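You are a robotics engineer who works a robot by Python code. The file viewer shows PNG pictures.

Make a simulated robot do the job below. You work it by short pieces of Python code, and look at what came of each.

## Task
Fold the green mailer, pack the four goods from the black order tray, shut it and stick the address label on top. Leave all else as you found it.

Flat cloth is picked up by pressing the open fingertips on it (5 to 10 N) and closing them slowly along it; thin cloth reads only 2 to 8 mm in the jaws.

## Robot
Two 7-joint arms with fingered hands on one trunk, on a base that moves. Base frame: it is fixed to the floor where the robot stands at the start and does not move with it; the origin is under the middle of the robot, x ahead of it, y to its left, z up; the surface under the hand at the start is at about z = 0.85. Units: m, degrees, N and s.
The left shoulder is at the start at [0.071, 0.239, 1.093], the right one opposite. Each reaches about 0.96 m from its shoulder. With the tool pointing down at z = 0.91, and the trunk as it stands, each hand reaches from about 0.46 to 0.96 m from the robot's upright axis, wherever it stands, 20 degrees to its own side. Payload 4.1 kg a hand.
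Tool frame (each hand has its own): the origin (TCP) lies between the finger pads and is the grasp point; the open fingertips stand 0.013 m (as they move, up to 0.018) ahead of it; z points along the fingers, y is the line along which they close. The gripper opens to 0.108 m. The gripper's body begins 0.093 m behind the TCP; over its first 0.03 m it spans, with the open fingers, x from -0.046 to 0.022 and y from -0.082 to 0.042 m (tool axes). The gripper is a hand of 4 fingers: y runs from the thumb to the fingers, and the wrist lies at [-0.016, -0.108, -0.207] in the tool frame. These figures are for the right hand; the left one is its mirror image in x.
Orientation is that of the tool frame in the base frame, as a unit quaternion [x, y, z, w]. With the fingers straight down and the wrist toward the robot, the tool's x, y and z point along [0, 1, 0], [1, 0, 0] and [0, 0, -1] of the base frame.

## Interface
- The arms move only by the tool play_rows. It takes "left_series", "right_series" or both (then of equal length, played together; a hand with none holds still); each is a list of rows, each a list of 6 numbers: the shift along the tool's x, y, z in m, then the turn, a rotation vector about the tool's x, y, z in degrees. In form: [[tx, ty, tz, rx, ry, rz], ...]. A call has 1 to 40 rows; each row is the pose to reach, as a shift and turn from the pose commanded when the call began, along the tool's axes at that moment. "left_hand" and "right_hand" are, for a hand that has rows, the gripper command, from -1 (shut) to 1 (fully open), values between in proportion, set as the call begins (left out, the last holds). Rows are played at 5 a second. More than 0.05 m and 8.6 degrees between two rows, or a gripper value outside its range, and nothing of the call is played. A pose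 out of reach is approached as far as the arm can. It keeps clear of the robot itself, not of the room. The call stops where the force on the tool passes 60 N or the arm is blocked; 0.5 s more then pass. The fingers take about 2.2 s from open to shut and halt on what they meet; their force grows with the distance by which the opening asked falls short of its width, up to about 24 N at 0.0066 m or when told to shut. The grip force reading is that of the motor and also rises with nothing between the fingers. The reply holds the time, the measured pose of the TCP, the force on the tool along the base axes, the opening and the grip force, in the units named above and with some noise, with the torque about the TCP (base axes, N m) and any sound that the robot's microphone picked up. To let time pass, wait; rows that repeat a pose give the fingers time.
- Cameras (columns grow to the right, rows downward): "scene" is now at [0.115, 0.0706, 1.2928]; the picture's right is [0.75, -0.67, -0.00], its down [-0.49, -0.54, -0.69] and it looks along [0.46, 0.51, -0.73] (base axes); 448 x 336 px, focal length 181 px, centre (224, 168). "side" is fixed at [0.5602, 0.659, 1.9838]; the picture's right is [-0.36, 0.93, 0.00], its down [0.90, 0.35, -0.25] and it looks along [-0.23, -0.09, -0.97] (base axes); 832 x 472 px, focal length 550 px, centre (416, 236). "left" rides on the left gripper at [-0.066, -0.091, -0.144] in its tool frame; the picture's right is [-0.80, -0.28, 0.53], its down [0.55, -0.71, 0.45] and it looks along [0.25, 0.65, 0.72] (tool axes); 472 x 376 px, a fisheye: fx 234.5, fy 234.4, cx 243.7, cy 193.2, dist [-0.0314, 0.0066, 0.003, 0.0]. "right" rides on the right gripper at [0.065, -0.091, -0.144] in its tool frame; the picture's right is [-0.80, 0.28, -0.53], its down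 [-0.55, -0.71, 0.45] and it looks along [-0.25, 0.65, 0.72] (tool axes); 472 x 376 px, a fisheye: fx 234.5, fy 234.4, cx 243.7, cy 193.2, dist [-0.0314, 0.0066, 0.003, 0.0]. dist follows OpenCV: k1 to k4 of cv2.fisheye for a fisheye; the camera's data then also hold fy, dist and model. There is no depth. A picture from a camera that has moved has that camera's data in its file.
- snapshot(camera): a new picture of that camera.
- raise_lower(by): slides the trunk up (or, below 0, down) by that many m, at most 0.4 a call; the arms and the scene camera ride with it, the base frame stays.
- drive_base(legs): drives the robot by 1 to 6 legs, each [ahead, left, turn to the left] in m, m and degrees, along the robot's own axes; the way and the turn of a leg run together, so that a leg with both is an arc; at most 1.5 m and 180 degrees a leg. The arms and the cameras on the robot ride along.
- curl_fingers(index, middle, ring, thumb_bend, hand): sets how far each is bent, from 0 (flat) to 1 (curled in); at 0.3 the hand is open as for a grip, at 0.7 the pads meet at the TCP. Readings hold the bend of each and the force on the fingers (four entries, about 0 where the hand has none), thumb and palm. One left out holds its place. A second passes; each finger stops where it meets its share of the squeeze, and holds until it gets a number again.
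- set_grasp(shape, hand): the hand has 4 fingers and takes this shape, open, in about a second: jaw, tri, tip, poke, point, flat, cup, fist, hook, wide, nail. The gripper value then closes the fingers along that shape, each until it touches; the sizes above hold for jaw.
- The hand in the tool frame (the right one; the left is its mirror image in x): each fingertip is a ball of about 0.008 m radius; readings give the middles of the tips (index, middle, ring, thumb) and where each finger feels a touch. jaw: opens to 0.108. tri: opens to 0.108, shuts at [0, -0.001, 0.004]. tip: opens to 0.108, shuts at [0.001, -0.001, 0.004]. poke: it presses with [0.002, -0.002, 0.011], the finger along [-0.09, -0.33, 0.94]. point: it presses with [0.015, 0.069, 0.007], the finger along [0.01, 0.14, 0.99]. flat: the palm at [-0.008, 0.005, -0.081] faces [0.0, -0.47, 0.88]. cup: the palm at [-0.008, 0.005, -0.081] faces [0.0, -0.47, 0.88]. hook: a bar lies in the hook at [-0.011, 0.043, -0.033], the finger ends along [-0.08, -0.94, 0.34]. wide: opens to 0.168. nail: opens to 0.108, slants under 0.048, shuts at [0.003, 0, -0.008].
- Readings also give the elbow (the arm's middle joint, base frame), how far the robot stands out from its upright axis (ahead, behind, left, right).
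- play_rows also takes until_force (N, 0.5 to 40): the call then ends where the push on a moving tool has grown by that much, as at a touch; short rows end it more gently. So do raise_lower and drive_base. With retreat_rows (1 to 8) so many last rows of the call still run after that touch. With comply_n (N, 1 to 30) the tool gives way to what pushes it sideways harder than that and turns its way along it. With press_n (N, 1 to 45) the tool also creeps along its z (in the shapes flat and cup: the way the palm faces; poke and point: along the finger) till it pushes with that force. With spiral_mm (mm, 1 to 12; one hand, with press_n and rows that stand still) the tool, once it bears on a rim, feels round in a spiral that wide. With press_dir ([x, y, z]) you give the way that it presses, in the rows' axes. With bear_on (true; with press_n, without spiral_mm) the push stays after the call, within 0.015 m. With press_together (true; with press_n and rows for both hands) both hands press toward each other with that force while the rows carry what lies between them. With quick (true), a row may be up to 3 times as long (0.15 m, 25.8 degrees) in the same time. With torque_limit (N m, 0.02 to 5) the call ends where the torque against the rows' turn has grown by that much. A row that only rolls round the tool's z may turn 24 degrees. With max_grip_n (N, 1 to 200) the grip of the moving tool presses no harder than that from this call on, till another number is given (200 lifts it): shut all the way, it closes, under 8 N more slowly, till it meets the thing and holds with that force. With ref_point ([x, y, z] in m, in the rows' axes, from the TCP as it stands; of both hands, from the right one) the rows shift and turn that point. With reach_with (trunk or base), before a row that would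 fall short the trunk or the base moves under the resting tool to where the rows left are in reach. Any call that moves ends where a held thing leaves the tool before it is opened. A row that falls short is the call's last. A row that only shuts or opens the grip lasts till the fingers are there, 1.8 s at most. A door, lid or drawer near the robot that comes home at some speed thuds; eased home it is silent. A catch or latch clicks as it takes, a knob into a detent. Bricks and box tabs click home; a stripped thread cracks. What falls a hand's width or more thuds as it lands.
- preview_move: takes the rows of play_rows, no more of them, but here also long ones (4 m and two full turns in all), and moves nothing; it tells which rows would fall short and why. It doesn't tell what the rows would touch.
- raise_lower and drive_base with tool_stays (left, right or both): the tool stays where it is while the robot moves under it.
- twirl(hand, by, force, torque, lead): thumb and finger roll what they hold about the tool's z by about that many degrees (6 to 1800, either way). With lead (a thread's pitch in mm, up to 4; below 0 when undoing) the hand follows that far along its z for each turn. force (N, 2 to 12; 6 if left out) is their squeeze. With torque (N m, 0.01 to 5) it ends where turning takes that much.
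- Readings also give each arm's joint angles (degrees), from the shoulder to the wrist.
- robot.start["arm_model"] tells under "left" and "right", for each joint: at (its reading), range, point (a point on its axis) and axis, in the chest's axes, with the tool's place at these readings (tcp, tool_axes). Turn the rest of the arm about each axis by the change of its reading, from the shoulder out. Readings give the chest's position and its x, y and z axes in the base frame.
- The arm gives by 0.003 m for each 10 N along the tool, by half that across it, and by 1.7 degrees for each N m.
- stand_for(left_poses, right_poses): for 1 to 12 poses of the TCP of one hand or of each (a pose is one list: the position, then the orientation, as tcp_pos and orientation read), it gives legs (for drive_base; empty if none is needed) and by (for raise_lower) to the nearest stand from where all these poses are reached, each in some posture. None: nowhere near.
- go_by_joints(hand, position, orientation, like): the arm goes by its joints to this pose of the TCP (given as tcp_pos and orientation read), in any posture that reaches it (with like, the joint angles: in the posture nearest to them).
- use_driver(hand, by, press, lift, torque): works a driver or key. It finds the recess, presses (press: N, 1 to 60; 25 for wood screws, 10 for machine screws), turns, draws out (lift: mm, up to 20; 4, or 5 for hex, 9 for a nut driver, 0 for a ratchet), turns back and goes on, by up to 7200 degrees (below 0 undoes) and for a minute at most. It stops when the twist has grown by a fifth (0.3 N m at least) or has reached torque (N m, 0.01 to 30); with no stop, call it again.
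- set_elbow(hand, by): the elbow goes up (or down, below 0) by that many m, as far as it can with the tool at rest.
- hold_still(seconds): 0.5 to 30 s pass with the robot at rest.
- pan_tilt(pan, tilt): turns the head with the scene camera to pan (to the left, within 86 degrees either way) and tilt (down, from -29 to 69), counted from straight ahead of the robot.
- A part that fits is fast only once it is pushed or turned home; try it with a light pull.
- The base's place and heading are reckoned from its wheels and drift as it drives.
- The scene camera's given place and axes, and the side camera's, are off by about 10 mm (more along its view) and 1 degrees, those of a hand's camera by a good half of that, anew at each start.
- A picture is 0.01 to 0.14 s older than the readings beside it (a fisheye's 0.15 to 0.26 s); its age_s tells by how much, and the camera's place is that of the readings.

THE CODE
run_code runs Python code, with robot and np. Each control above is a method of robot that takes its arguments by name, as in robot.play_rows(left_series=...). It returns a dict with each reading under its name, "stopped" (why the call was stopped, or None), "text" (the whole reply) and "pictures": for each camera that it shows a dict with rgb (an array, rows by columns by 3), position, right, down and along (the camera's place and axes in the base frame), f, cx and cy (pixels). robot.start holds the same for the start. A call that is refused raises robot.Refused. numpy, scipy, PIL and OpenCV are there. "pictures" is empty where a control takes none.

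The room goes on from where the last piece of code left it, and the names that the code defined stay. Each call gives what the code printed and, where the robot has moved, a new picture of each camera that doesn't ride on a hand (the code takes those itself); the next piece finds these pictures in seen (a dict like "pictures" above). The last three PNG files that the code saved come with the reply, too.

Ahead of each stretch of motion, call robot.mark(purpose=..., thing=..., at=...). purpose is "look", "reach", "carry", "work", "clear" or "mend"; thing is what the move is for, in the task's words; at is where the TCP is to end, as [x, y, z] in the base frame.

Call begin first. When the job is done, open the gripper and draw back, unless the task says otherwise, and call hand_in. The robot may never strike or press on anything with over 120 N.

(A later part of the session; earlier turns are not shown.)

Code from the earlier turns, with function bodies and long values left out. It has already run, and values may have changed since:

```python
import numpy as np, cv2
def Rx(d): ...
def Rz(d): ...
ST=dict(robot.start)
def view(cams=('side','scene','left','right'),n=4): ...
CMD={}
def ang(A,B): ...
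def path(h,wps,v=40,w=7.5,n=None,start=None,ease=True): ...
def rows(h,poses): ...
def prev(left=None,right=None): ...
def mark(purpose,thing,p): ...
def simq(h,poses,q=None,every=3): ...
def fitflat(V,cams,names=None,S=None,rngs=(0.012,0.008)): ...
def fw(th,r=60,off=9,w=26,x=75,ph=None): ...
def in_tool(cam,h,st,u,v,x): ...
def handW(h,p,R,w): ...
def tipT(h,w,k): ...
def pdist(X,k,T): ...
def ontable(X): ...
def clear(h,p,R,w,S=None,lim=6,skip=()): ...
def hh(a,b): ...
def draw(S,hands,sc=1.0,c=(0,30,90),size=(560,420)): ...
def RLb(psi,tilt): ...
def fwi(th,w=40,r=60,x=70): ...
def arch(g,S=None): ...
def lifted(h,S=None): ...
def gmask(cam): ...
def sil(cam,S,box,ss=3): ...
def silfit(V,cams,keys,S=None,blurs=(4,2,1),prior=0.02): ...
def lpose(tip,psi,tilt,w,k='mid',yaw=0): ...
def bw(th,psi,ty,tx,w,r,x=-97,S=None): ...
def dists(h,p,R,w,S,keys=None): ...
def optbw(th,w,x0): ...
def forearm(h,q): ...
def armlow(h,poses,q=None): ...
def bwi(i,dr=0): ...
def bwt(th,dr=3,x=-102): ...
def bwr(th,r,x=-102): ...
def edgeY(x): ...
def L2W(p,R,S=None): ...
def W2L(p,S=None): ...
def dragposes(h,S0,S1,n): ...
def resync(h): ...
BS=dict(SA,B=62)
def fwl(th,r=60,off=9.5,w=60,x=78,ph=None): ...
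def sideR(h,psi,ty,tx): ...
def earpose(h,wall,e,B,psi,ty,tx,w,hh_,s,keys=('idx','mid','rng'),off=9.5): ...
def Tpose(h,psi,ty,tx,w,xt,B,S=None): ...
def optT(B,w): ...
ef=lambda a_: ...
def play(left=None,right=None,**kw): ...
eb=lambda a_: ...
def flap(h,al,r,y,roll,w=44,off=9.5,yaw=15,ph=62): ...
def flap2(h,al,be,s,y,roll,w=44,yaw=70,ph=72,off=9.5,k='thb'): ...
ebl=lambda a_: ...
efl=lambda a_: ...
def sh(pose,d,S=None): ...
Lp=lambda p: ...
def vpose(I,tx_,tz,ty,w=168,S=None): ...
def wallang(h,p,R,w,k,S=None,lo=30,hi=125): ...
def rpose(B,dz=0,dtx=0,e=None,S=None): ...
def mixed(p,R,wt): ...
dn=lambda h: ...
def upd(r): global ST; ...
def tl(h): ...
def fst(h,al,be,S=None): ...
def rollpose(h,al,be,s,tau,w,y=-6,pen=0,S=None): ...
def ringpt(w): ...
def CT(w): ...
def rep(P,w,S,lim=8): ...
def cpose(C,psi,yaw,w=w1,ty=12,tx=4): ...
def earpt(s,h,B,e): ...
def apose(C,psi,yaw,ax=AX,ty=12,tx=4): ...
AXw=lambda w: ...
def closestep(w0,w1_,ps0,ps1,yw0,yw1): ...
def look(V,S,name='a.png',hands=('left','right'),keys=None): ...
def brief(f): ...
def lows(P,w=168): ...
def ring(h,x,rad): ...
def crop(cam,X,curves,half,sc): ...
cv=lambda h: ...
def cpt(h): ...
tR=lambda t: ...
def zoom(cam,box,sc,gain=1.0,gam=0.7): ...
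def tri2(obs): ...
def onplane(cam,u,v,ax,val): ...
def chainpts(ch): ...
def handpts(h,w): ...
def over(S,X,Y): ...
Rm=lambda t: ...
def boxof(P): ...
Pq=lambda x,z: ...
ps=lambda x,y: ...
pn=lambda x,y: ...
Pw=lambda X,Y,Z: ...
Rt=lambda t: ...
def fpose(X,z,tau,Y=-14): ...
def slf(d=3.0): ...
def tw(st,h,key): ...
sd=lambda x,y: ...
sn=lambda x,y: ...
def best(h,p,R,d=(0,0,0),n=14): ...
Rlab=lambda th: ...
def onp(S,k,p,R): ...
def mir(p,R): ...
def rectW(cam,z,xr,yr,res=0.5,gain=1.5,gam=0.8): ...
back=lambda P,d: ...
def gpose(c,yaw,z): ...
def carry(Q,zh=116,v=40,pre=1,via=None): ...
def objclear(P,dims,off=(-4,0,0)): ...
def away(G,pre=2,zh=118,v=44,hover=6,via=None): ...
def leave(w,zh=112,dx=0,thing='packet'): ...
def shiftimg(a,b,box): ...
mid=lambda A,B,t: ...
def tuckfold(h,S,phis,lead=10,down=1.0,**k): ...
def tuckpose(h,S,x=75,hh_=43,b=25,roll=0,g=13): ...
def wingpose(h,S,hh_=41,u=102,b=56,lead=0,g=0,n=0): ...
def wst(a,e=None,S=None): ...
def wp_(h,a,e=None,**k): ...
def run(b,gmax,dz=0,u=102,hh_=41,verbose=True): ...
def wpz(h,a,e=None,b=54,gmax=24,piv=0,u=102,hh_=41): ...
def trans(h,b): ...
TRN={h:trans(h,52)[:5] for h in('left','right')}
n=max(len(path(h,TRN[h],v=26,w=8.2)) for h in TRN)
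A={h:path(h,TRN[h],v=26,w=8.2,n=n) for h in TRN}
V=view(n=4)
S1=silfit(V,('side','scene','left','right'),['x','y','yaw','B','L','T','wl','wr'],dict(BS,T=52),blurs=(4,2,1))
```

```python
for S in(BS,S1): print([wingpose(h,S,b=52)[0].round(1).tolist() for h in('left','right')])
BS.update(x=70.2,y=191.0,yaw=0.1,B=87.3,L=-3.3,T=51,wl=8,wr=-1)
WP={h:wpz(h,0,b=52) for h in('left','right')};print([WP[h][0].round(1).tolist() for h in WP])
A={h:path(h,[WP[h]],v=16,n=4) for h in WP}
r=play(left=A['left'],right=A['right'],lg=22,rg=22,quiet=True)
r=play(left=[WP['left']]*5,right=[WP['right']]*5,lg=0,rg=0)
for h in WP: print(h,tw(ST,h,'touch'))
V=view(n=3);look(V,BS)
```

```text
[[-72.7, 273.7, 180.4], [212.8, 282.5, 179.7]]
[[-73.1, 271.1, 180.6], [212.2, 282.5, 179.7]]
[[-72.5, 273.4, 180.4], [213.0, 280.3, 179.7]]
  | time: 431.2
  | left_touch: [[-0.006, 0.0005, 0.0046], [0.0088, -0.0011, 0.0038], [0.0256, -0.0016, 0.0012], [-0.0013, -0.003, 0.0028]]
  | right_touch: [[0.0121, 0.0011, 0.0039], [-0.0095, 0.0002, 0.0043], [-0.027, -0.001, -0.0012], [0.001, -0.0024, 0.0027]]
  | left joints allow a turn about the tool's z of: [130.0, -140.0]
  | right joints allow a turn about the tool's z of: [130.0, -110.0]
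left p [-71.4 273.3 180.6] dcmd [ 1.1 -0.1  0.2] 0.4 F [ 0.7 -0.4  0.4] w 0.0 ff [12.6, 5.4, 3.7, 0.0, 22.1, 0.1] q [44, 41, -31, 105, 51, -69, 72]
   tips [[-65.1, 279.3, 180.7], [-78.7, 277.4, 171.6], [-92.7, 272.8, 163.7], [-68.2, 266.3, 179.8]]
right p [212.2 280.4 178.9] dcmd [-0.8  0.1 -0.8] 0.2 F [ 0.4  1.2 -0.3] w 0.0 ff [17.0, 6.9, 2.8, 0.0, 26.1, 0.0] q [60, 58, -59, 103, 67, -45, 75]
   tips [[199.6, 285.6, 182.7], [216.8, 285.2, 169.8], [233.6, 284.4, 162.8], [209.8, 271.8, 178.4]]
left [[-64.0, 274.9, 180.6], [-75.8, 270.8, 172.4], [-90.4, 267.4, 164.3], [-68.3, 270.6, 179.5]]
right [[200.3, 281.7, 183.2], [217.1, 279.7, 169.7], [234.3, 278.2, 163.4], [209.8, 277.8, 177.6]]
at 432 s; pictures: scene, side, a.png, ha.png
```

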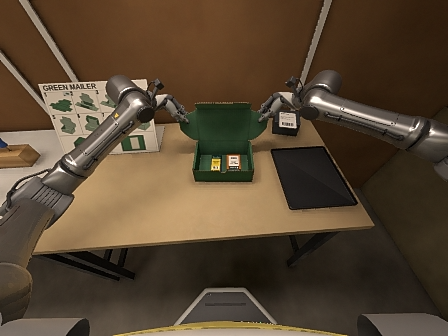

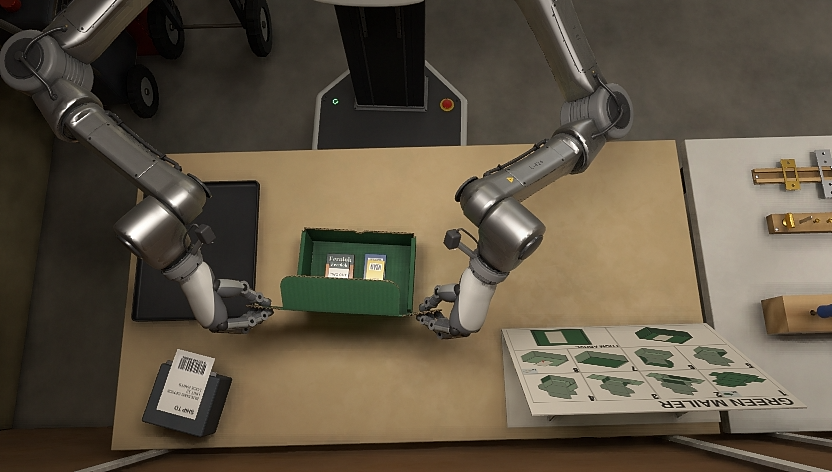

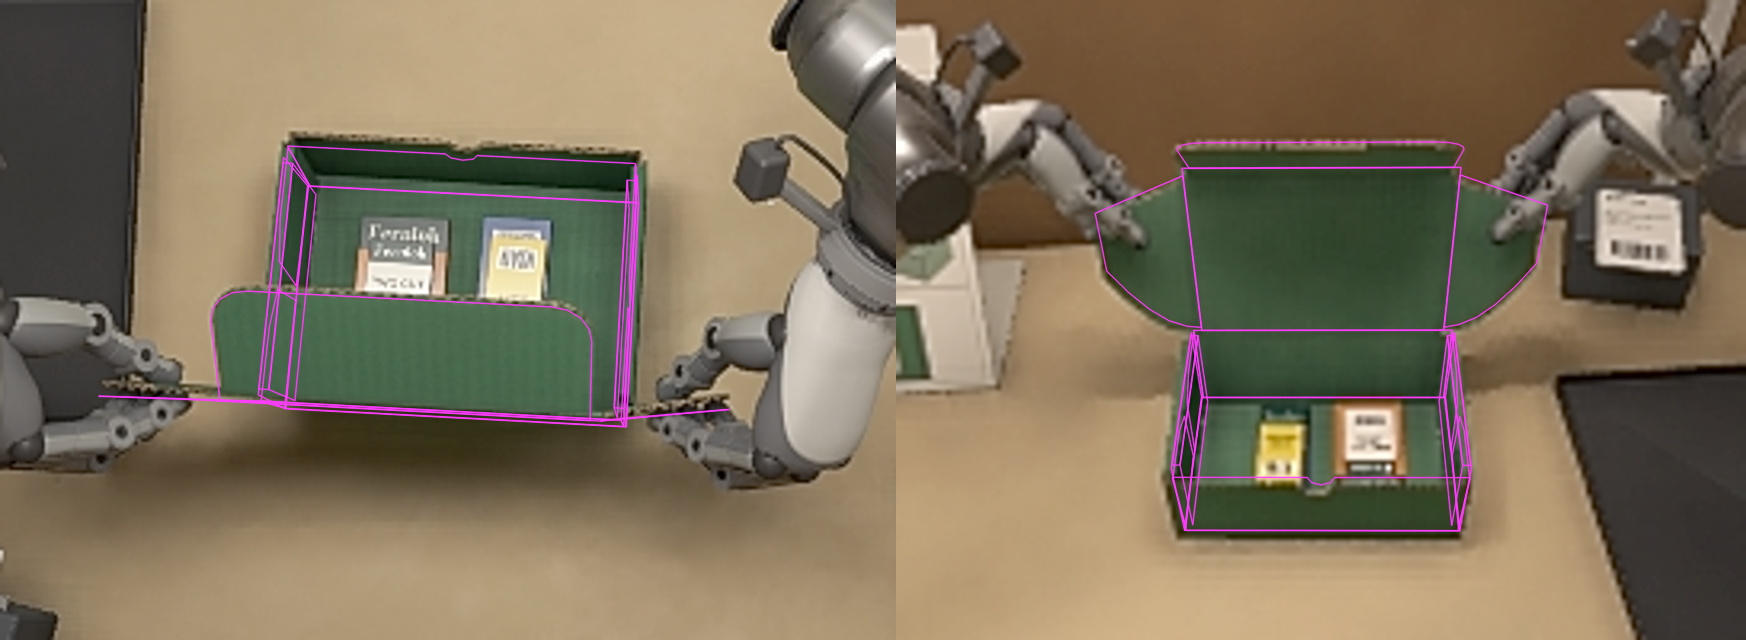

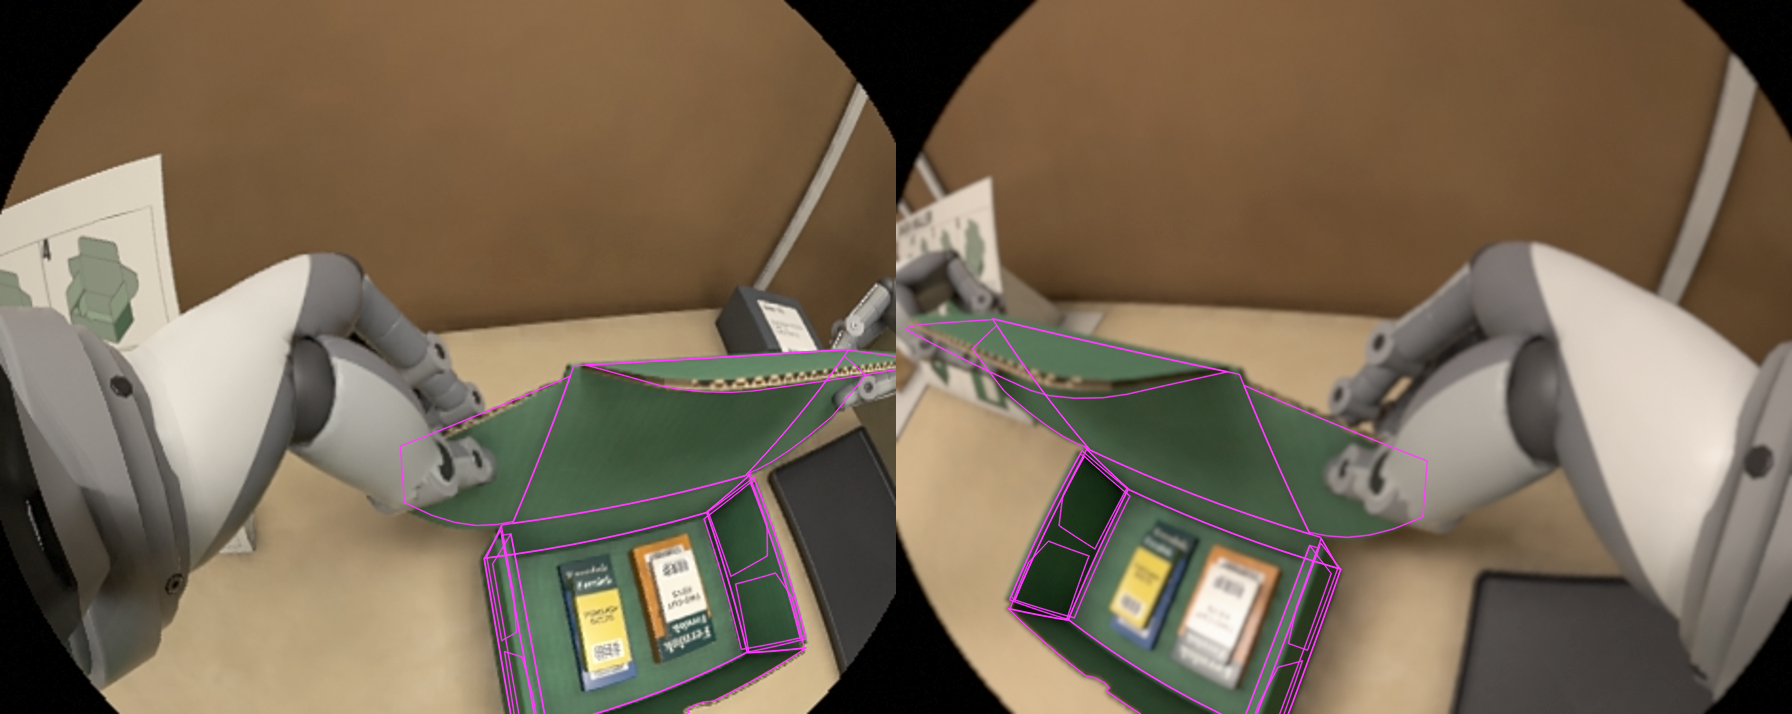

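```python
S1=silfit(V,('side','scene'),['x','y','yaw','B','L','T','wl','wr','F'],dict(BS,wl=12,wr=5),blurs=(2,1))
S2=silfit(V,('left','right'),['x','y','yaw','B','L','T'],dict(BS,wl=12,wr=5),blurs=(2,1))
al=[0,2,5,9,14,20,27,34.5,42,50,58,66,74,81,87,91,93]
def wst(a,e=None,S=None):
    S=dict(S or BS);S['wr']=S['wr']+(a-S['wr'])*min(1,a/4) if a<4 else a;S['wl']=S['wl']+a*(45-S['wl'])/45 if a<45 else a
    if e is not None:
        tot=180-e;S['B']=min(90.5,tot-BS['L']);S['L']=tot-S['B']
    return S
FW={h:[(lambda P:(P[0]-[0,0,0.8*min(1,a/5)],P[1]))(wpz(h,a,b=52,hh_=40.5)) for a in al] for h in('left','right')}
print([round(max(ang(a[1],b[1]) for a,b in zip(FW[h],FW[h][1:])),1) for h in FW],ang(CMD['right'][1],FW['right'][1][1]),ang(CMD['left'][1],FW['left'][1][1]))
prev(left=FW['left'][1:],right=FW['right'][1:])
simq('right',FW['right'],every=4);simq('left',FW['left'],every=4)
```

```text
{'x': 68.2, 'y': 187.1, 'yaw': -0.3, 'B': 88.3, 'L': -5.9, 'T': 56.4, 'wl': 38.3, 'wr': -9.0, 'F': 84.2}
{'x': 69.8, 'y': 191.8, 'yaw': 0.7, 'B': 87.3, 'L': -3.4, 'T': 47.3}
[np.float64(5.9), np.float64(6.4)] 2.5248554757310897 2.823415277939142
every row is in reach
left fingertips at the last pose, as now bent (base frame): [[0.454, 0.589, 1.035], [0.438, 0.584, 1.026], [0.423, 0.579, 1.02], [0.448, 0.575, 1.036]]
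right fingertips at the last pose, as now bent (base frame): [[0.517, 0.393, 1.036], [0.501, 0.389, 1.025], [0.485, 0.382, 1.019], [0.503, 0.401, 1.037]]
0 [60, 58, -59, 102, 68, -45, 74] elbow [572. -74. 334.] 
4 [56, 56, -58, 111, 43, -58, 105] elbow [571. -80. 312.] 
8 [57, 50, -59, 116, 35, -83, 131] elbow [538. -58. 294.] 
12 [59, 41, -57, 115, 37, -103, 153] elbow [487. -33. 276.] 
16 [59, 35, -55, 113, 37, -111, 166] elbow [451. -22. 262.] 
0 [44, 41, -31, 104, 51, -69, 72] elbow [-365. -104.  215.] 
4 [43, 38, -33, 110, 35, -78, 90] elbow [-351. -107.  196.] 
8 [44, 33, -35, 113, 24, -95, 108] elbow [-316.  -94.  183.] 
12 [46, 23, -36, 111, 17, -112, 128] elbow [-257.  -77.  170.] 
16 [55, 31, -49, 111, 31, -113, 157] elbow [-285.  -47.  232.]
at 432 s; pictures: scene, side
```

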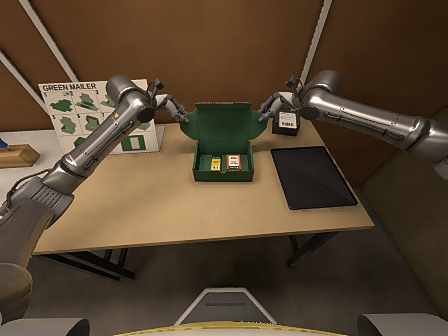

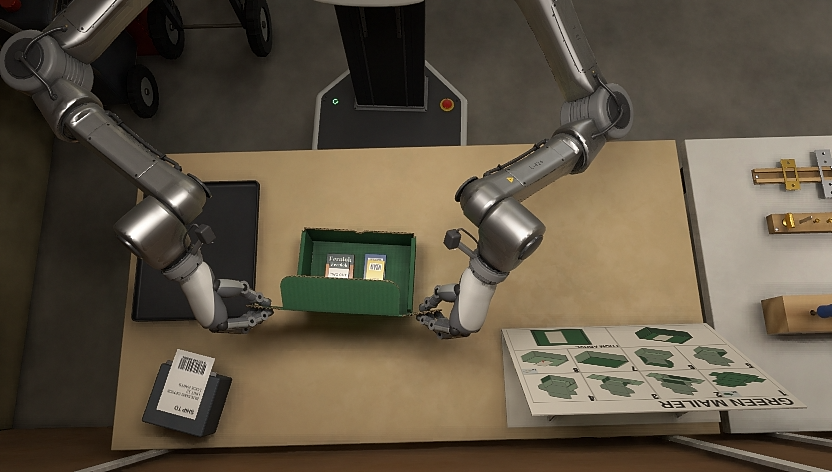

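```python
mark('work','lid wings (fold them in)',FW['right'][-1][0])
r=play(left=FW['left'][1:10],right=FW['right'][1:10])
V=view(n=3);S1=silfit(V,('side','scene','left','right'),['x','y','yaw','B','L','wl','wr'],wst(50),blurs=(2,1));look(V,S1)
```

```text
| time: 433.9
  | left_touch: [[-0.0069, -0.0012, 0.0048], [0.0116, -0.0008, 0.0042], [0.027, -0.0009, 0.0003], [-0.0009, -0.004, 0.0017]]
  | right_touch: [[0.0017, 0.0012, 0.0029], [-0.0079, 0.0007, 0.0043], [-0.0281, -0.0008, 0.0003], [0.0007, -0.0033, 0.0012]]
  | left joints allow a turn about the tool's z of: [100.0, -60.0]
  | right joints allow a turn about the tool's z of: [50.0, -360.0]
left p [-58.2 248.6 183.4] dcmd [-0.3  0.4  1.1] 0.5 F [-1.3  0.5  2. ] w 0.0 ff [13.3, 5.7, 4.6, 0.0, 22.1, 0.1] q [45, 31, -36, 113, 23, -100, 114]
   tips [[-56.0, 257.4, 182.7], [-65.3, 246.6, 173.9], [-74.1, 233.1, 167.8], [-49.7, 244.1, 182.7]]
right p [198.7 247.2 182.9] dcmd [ 0.6 -1.5  0.6] 0.5 F [ 2.  -0.7  0.3] w 0.0 ff [15.6, 10.2, 3.3, 0.0, 22.7, 0.1] q [57, 48, -58, 118, 35, -89, 136]
   tips [[199.6, 253.5, 181.2], [204.3, 246.2, 174.5], [215.9, 230.6, 167.5], [190.8, 243.2, 182.9]]
{'x': 71.7, 'y': 185.8, 'yaw': 0.1, 'B': 90.0, 'L': -9.6, 'wl': 52.4, 'wr': 52.6}
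at 434 s; pictures: scene, side, a.png, ha.png
```

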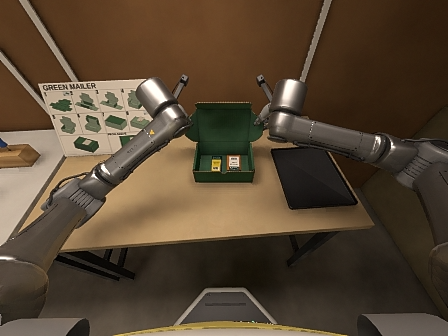

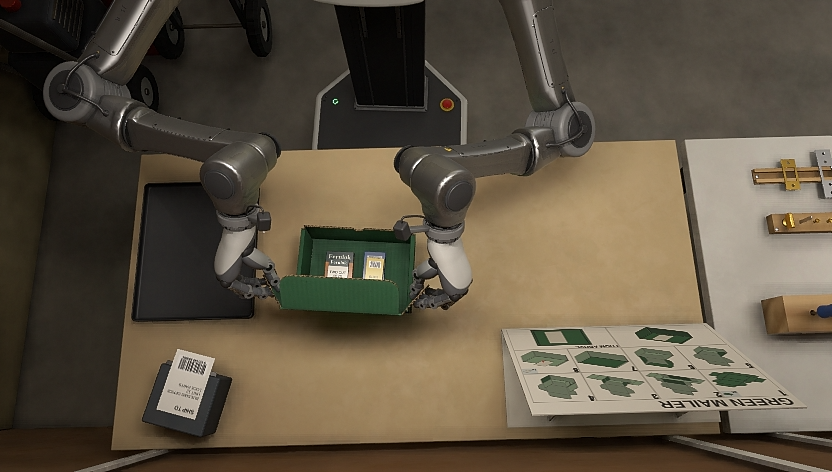

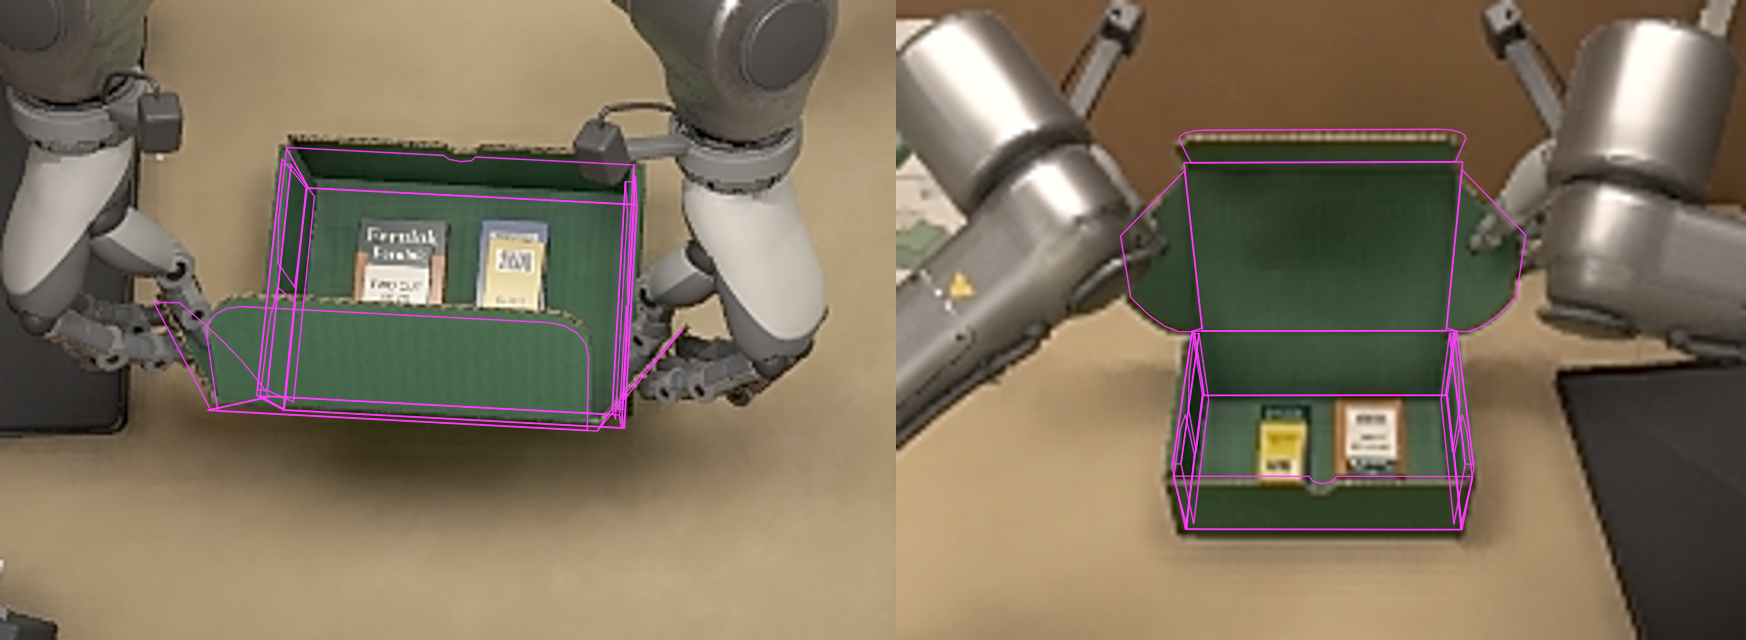

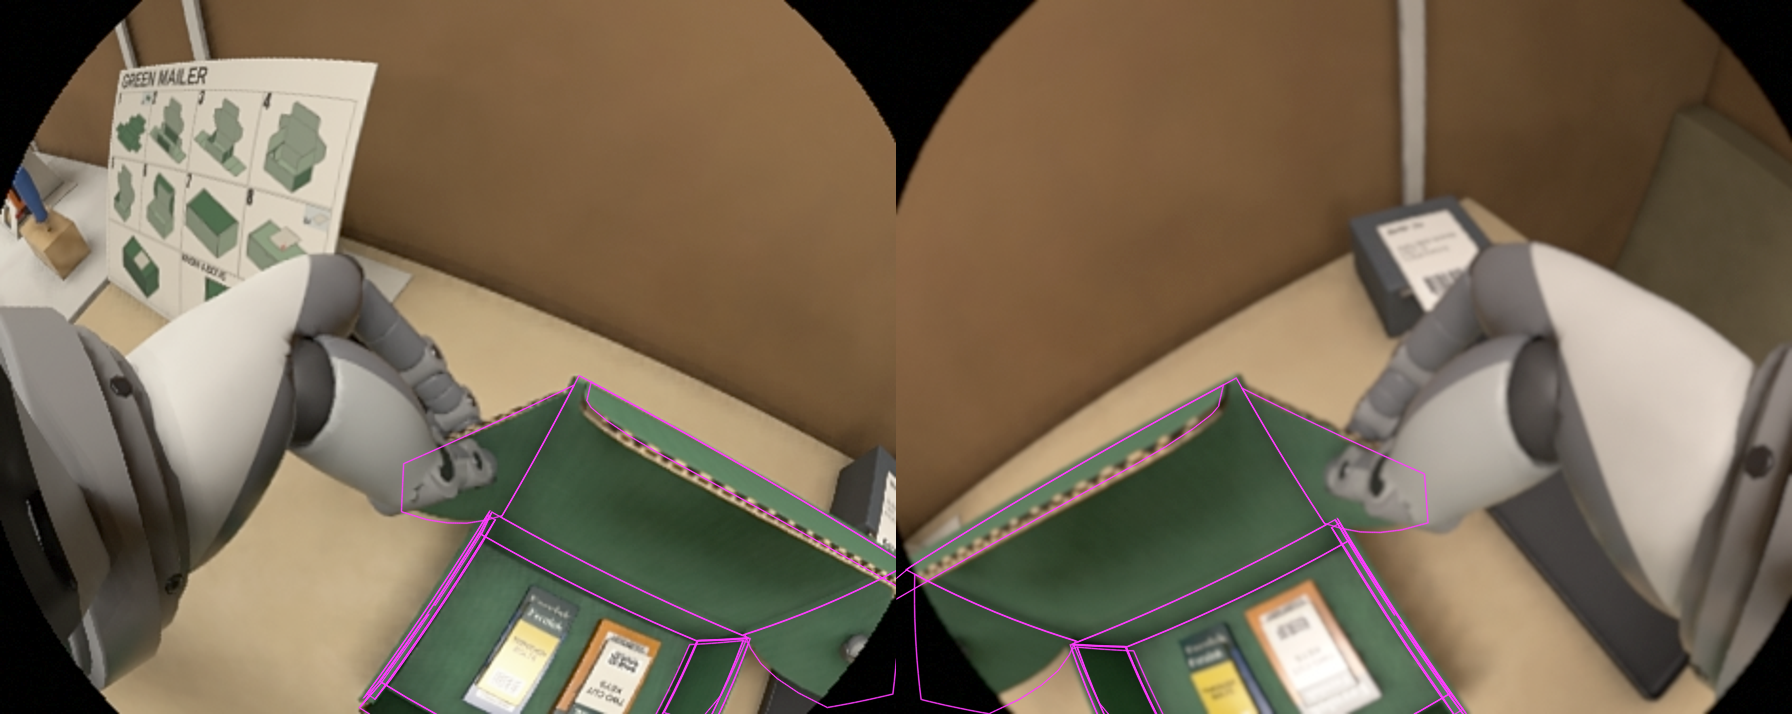

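```python
al=[54,60,67,74,81,87,91,93,93]
FW={h:[(lambda P:(P[0]-[0,0,0.5],P[1]))(wpz(h,a,b=52,hh_=40.5)) for a in al] for h in('left','right')}
txt=robot.preview_move(left_series=rows('left',FW['left']),right_series=rows('right',FW['right']))['text'];print(txt[:300])
if 'every row is in reach' in txt:
    r=play(left=FW['left'],right=FW['right'])
    for h in FW: print(h,[None if t is None else W2L(t,BS).round(1).tolist() for t in tw(ST,h,'touch')])
    V=view(n=3);S1=silfit(V,('side','scene','left','right'),['x','y','yaw','B','L','wl','wr'],dict(wst(93),y=186,L=-6),blurs=(2,1));look(V,S1)
```

```text
every row is in reach
left fingertips at the last pose, as now bent (base frame): [[0.452, 0.588, 1.034], [0.437, 0.584, 1.025], [0.422, 0.579, 1.02], [0.448, 0.574, 1.037]]
right fingertips at the last pose, as now bent (base frame): [[0.512, 0.392, 1.033], [0.502, 0.39, 1.026], [0.485, 0.383, 1.02
  | time: 436.2
  | left_touch: [[-0.008, 0.0009, 0.0059], [0.011, 0.0031, 0.0102], [0.0289, 0.0003, 0.0013], [-0.0011, -0.0047, -0.0021]]
  | right_touch: [[0.001, 0.0049, 0.004], [-0.0045, 0.0064, 0.0083], [-0.0279, 0.0009, 0.0009], [0.0002, -0.0106, -0.0184]]
  | left joints allow a turn about the tool's z of: [360.0, -10.0]
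  | right joints allow a turn about the tool's z of: [10.0, -360.0]
left p [-34.4 239.3 183.8] dcmd [-4.7  0.3  0.3] 1.3 F [-9.6 -1.5  3.5] w 0.0 ff [19.0, 12.8, 3.2, 0.0, 24.9, 0.0] q [53, 28, -46, 111, 26, -117, 153]
   tips [[-37.1, 248.1, 183.1], [-39.2, 234.6, 173.6], [-39.7, 217.8, 167.8], [-24.9, 239.8, 184.5]]
right p [174.5 241.2 184.4] dcmd [4.5 1.9 0.9] 1.6 F [11.2  0.3  1. ] w 2.0 ff [24.7, 29.8, 4.4, 0.0, 27.8, 0.0] q [60, 35, -55, 113, 37, -113, 166]
   tips [[178.3, 246.0, 182.0], [179.4, 236.6, 174.4], [179.3, 218.1, 168.8], [165.0, 241.1, 185.9]]
left [[-103.2, 58.3, 183.1], [-103.5, 44.8, 169.0], [-104.1, 24.6, 167.4], [-101.0, 47.5, 187.6]]
right [[107.5, 53.7, 180.2], [107.2, 51.4, 173.4], [104.6, 26.8, 168.7], [101.4, 39.1, 202.4]]
{'x': 72.6, 'y': 186.9, 'yaw': 0.0, 'B': 89.1, 'L': -7.5, 'wl': 96.6, 'wr': 94.5}
at 436 s; pictures: scene, side, a.png, ha.png
```

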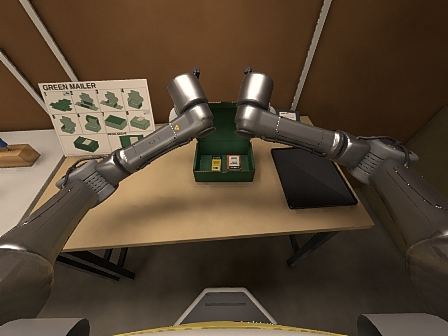

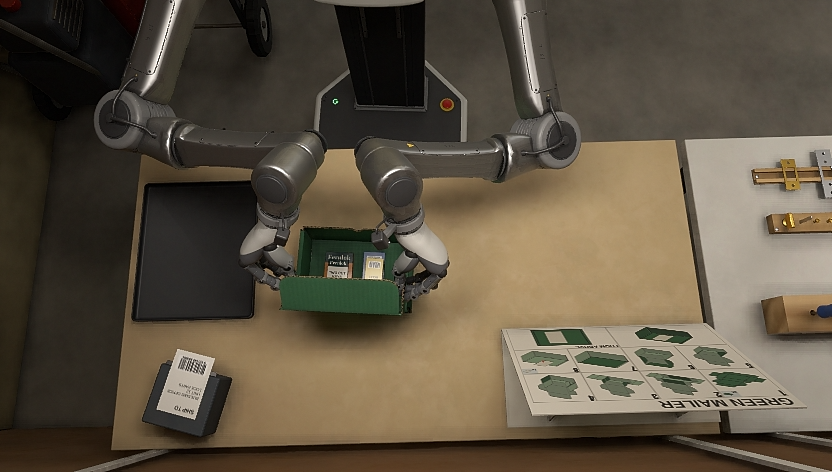

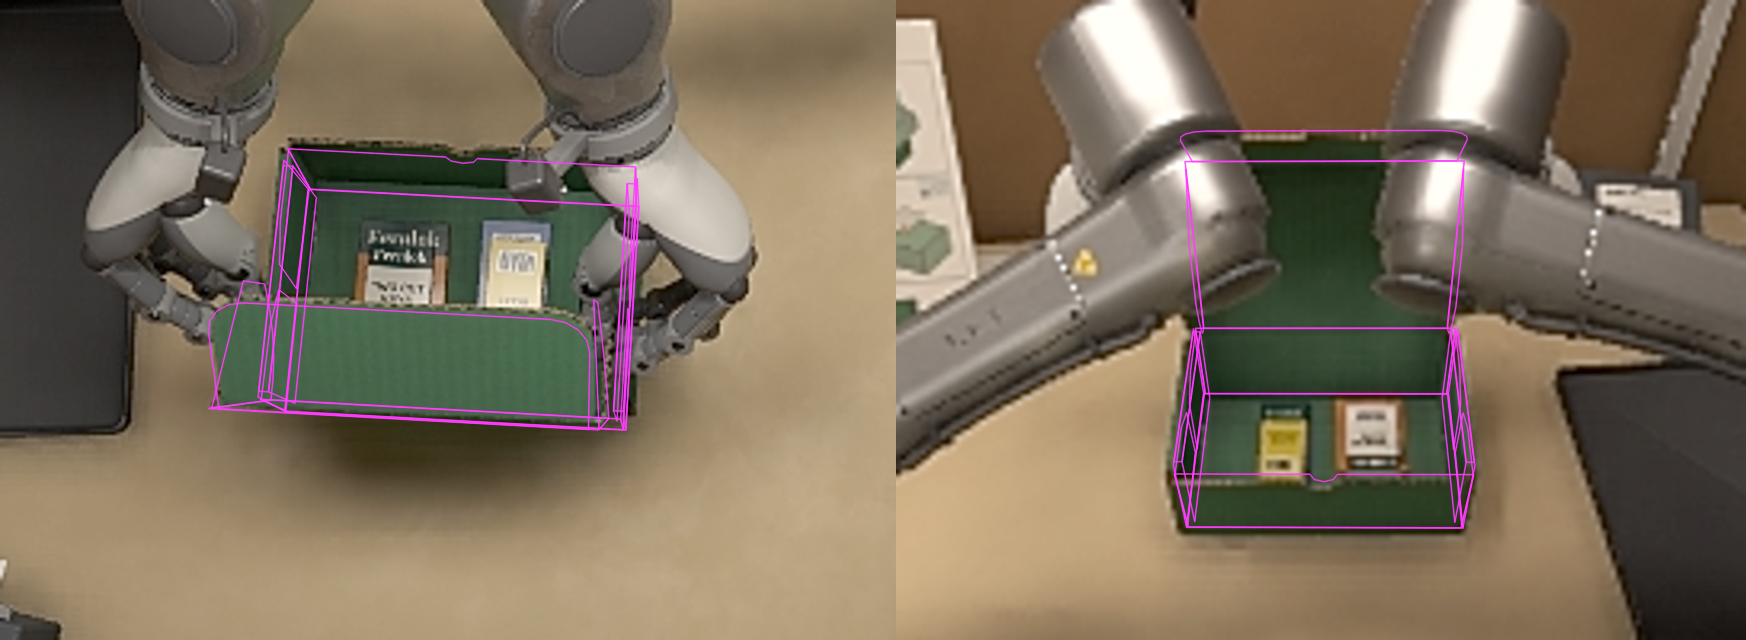

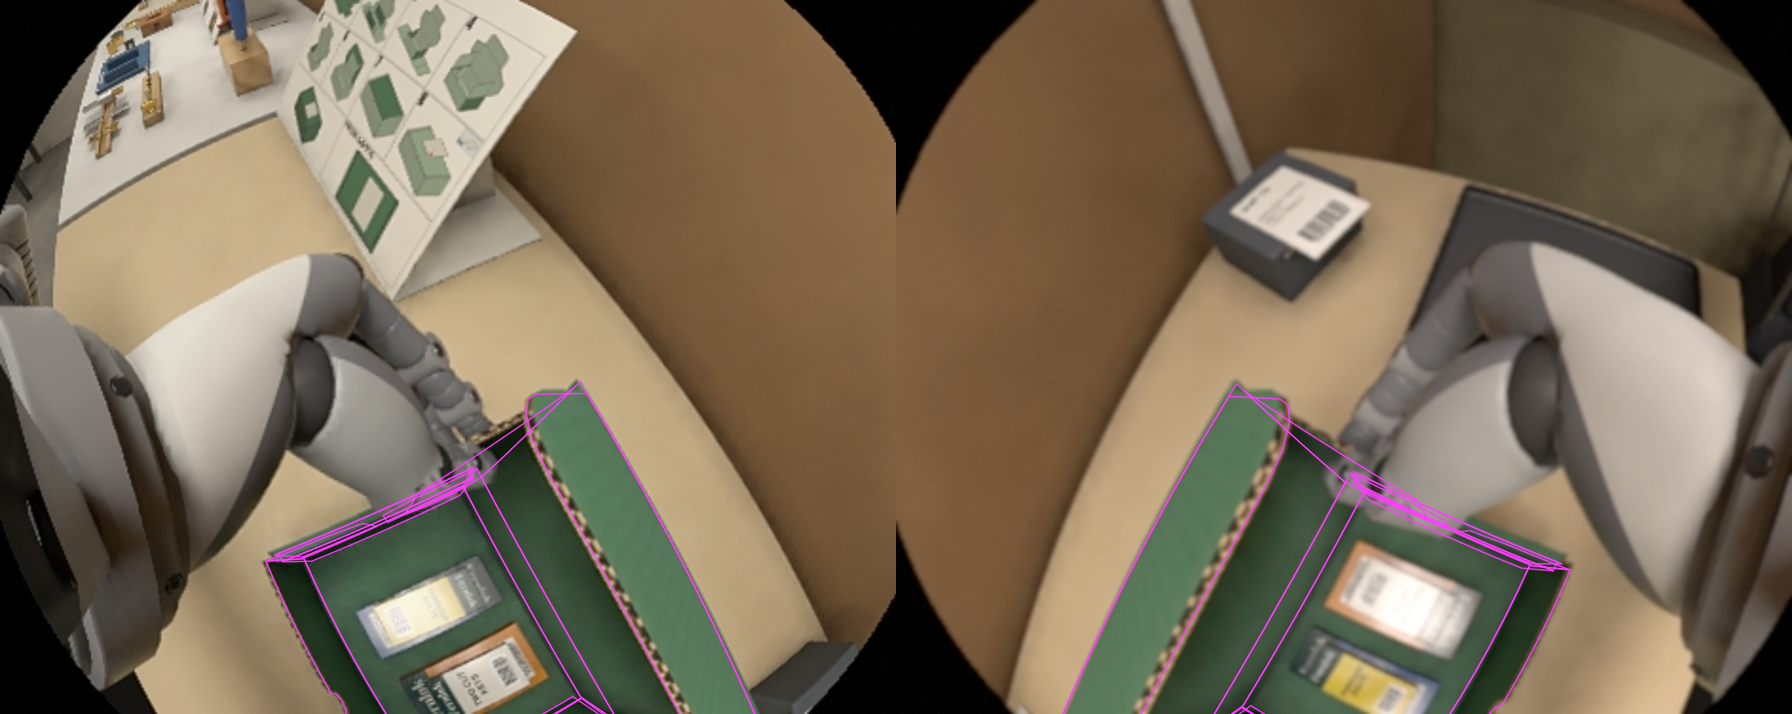

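```python
BS.update(x=71.2,y=186.5,yaw=0.0,B=89,L=-7.5,wl=92,wr=92)
P0={h:(lambda P:(P[0]-[0,0,0.3],P[1]))(wpz(h,93,b=52,hh_=40.5)) for h in('left','right')}
P0={h:FW[h][-1] for h in FW}
HG=np.array([71.2,186.5+74+0.5,78.8])
def lidrot(h,d,sq,piv=0):
    p,R=P0[h];s=1 if h=='right' else -1;M=Rx(d)
    return (HG+M@(p-HG)-[s*sq,0,0],Rx(d-piv)@R)
ds=[1,3,7,12,17,22,26,29,30,30]
LR={h:[lidrot(h,d,min(3,1.5*(i+1))) for i,d in enumerate(ds)] for h in P0}
print([x[0].round(1).tolist() for x in LR['right'][::3]])
txt=robot.preview_move(left_series=rows('left',LR['left']),right_series=rows('right',LR['right']))['text'];print(txt[:300])
if 'every row is in reach' in txt:
    mark('work','lid of the mailer (lower it with the wings inside)',lidrot('right',50,3)[0])
    r=play(left=LR['left'],right=LR['right'],lg=0,rg=0,max_grip_n=13)
    for h in FW: print(h,[None if t is None else W2L(t,BS).round(1).tolist() for t in tw(ST,h,'touch')])
    V=view(n=3);S1=silfit(V,('side','scene','left','right'),['x','y','yaw','B','L'],dict(BS,B=90.5,L=21),blurs=(2,1));look(V,S1)
```

```text
[[168.5, 237.4, 183.1], [167.0, 218.0, 176.7], [167.0, 195.6, 163.4], [167.0, 189.8, 158.6]]
every row is in reach
left fingertips at the last pose, as now bent (base frame): [[0.405, 0.57, 1.014], [0.397, 0.57, 0.998], [0.386, 0.566, 0.985], [0.401, 0.556, 1.012]]
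right fingertips at the last pose, as now bent (base frame): [[0.464, 0.38, 1.011], [0.461, 0.377, 1.0], [0.448, 0.373, 0.986],
  | time: 438.7
  | left_touch: [[-0.0102, 0.0032, 0.0067], [0.0063, 0.0042, 0.0111], [0.0279, 0.0001, 0.0017], [-0.0017, -0.0056, -0.0065]]
  | right_touch: [[0.0097, 0.0054, 0.0075], [-0.0066, 0.0065, 0.0117], [-0.0267, -0.0002, 0.0009], [0.0011, -0.0071, -0.0101]]
  | left joints allow a turn about the tool's z of: [270.0, -50.0]
  | right joints allow a turn about the tool's z of: [50.0, -270.0]
left p [-31.2 188.9 158.7] dcmd [-4.4 -0.6  0.2] 0.7 F [-7.8 -0.5  1.9] w 0.9 ff [13.5, 7.9, 1.4, 0.0, 14.3, 0.0] q [35, 28, -56, 120, -17, -101, 158]
   tips [[-36.3, 199.3, 163.5], [-36.8, 191.6, 146.5], [-36.6, 177.2, 133.3], [-21.6, 188.9, 159.7]]
right p [170.1 189.5 159.2] dcmd [ 3.1 -0.3  0.6] 1.3 F [ 8.3  0.7 -1.8] w 0.5 ff [10.7, 10.7, 1.3, 0.0, 14.5, 0.0] q [41, 32, -64, 121, -12, -107, 168]
   tips [[176.5, 201.2, 163.4], [177.1, 192.9, 145.8], [175.9, 176.5, 133.8], [161.2, 189.8, 159.6]]
left [[-102.9, 13.8, 164.1], [-101.9, 9.8, 147.5], [-101.4, -9.5, 133.4], [-99.8, -3.9, 164.1]]
right [[101.2, 15.5, 163.4], [100.3, 11.5, 147.0], [97.9, -9.1, 135.4], [96.2, -7.0, 166.0]]
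{'x': 71.5, 'y': 191.6, 'yaw': 0.3, 'B': 95.2, 'L': 14.2}
at 439 s; pictures: scene, side, a.png, ha.png
```

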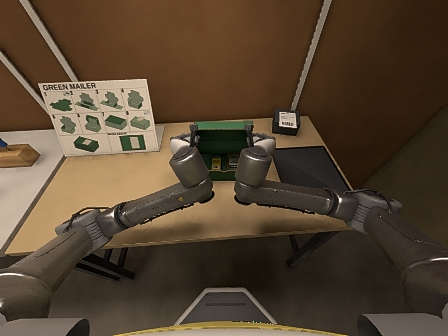

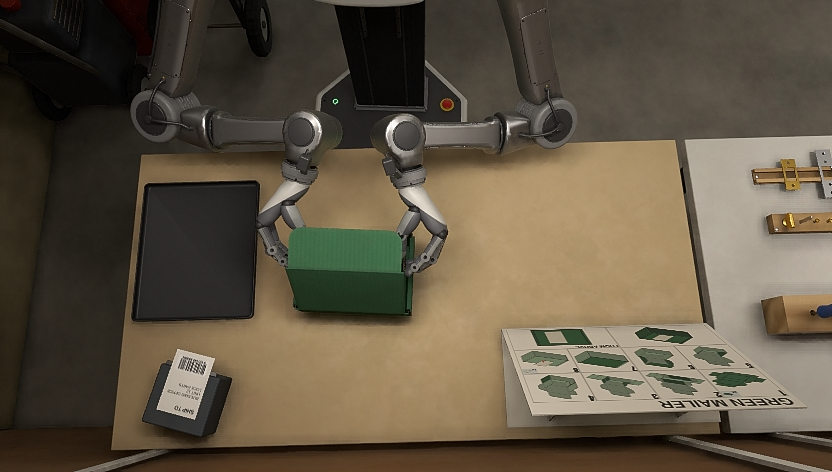

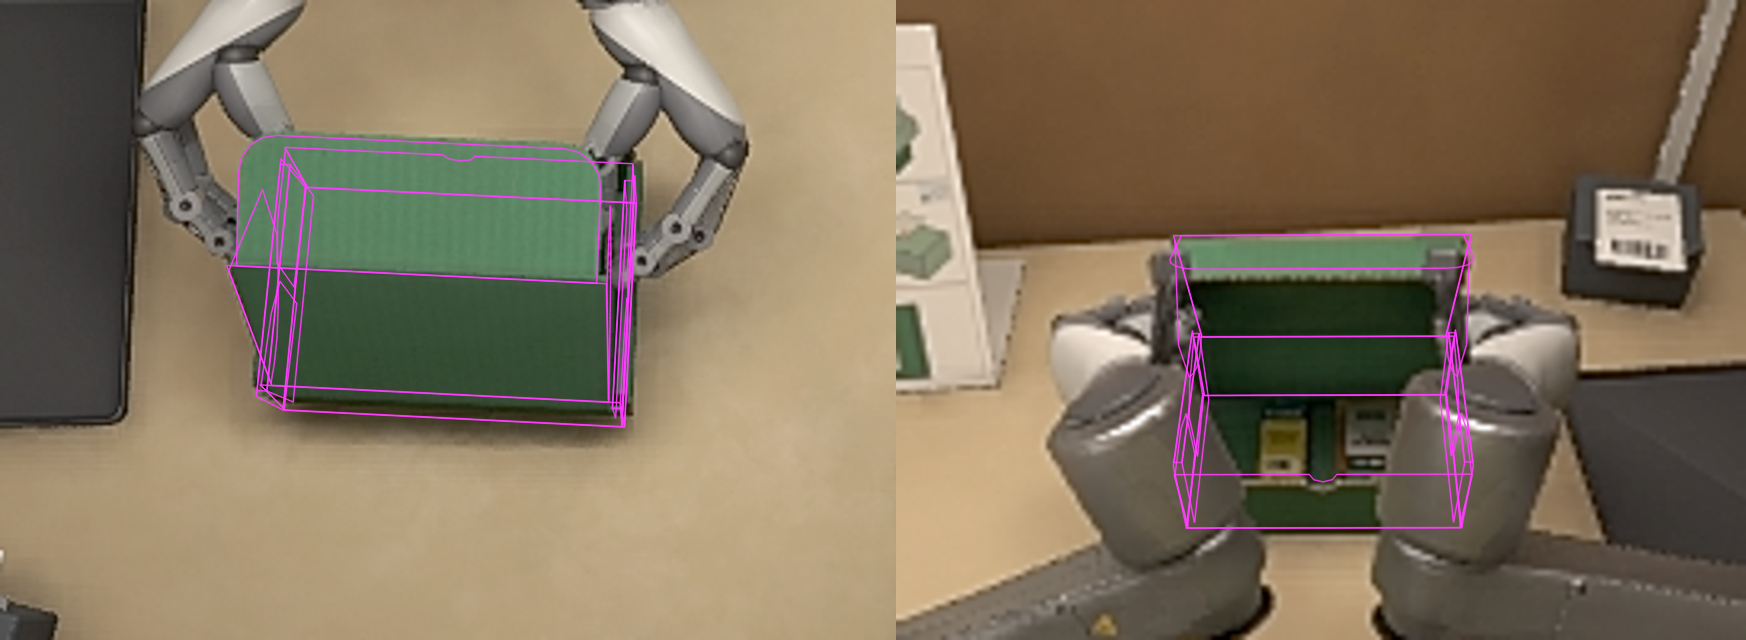

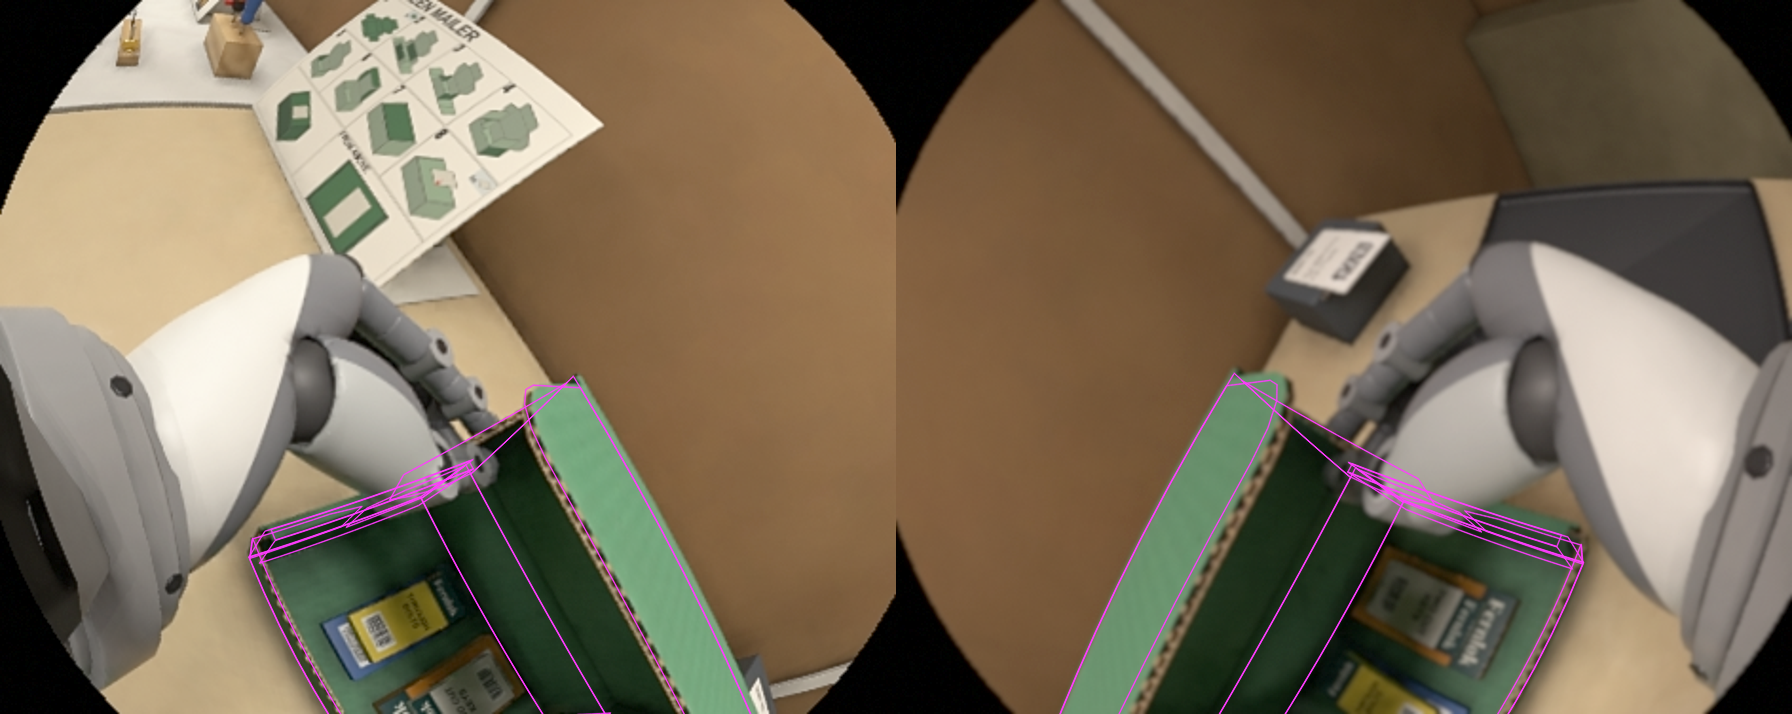

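```python
ds=[31.5,34.5,38,42,46,49.5,52,52]
LR={h:[lidrot(h,d,3) for d in ds] for h in P0}
for h in LR: print(armlow(h,LR[h]))
txt=robot.preview_move(left_series=rows('left',LR['left']),right_series=rows('right',LR['right']))['text'];print(txt[:300])
if 'every row is in reach' in txt:
    r=play(left=LR['left'],right=LR['right'])
    for h in FW: print(h,[None if t is None else W2L(t,BS).round(1).tolist() for t in tw(ST,h,'touch')])
    V=view(n=3);S1=silfit(V,('side','scene','left','right'),['x','y','yaw','L','T'],dict(BS,B=91,L=41),blurs=(2,1));look(V,S1)
```

```text
[73, 69, 63, 52, 35, 20, 10, 10]
[106, 93, 75, 57, 42, 28, 17, 17]
every row is in reach
left fingertips at the last pose, as now bent (base frame): [[0.381, 0.564, 0.987], [0.379, 0.564, 0.968], [0.372, 0.562, 0.95], [0.377, 0.548, 0.979]]
right fingertips at the last pose, as now bent (base frame): [[0.445, 0.371, 0.987], [0.444, 0.37, 0.968], [0.435, 0.368, 0.95
  | time: 440.8
  | left_touch: [[-0.0102, 0.0031, 0.0064], [0.0067, 0.004, 0.0115], [0.0287, 0.0007, 0.0037], [-0.0014, -0.0071, -0.0067]]
  | right_touch: [[0.0088, 0.005, 0.0065], [-0.0072, 0.0058, 0.0122], [-0.0273, 0.0, 0.0021], [0.0014, -0.0068, -0.0113]]
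  | left joints allow a turn about the tool's z of: [360.0, -80.0]
  | right joints allow a turn about the tool's z of: [70.0, -210.0]
left p [-32.3 165.3 125.8] dcmd [-5.6  0.4 -0.1] 1.1 F [-7.9 -0.1  2.2] w 0.1 ff [12.8, 7.6, 1.4, 0.1, 14.1, 0.0] q [19, 24, -55, 109, -53, -78, 170]
   tips [[-37.4, 173.1, 134.2], [-38.0, 172.3, 115.4], [-36.6, 165.1, 97.3], [-22.8, 165.0, 126.7]]
right p [168.9 165.6 125.7] dcmd [ 1.9  0.5 -0.5] 1.4 F [ 8.1 -0.5 -2. ] w 0.8 ff [10.4, 10.3, 1.0, 0.0, 14.1, 0.0] q [22, 25, -59, 109, -52, -85, 172]
   tips [[175.6, 175.5, 133.8], [174.9, 172.2, 113.7], [173.3, 163.3, 97.9], [160.0, 165.7, 126.1]]
left [[-104.1, -13.0, 135.1], [-102.7, -9.9, 117.8], [-102.3, -20.8, 96.9], [-99.5, -29.9, 128.3]]
right [[100.0, -12.0, 133.5], [98.3, -8.3, 117.0], [96.5, -22.1, 98.4], [95.7, -33.6, 128.6]]
{'x': 71.9, 'y': 188.7, 'yaw': -0.6, 'L': 41.4, 'T': 48.5}
at 441 s; pictures: scene, side, a.png, ha.png
```

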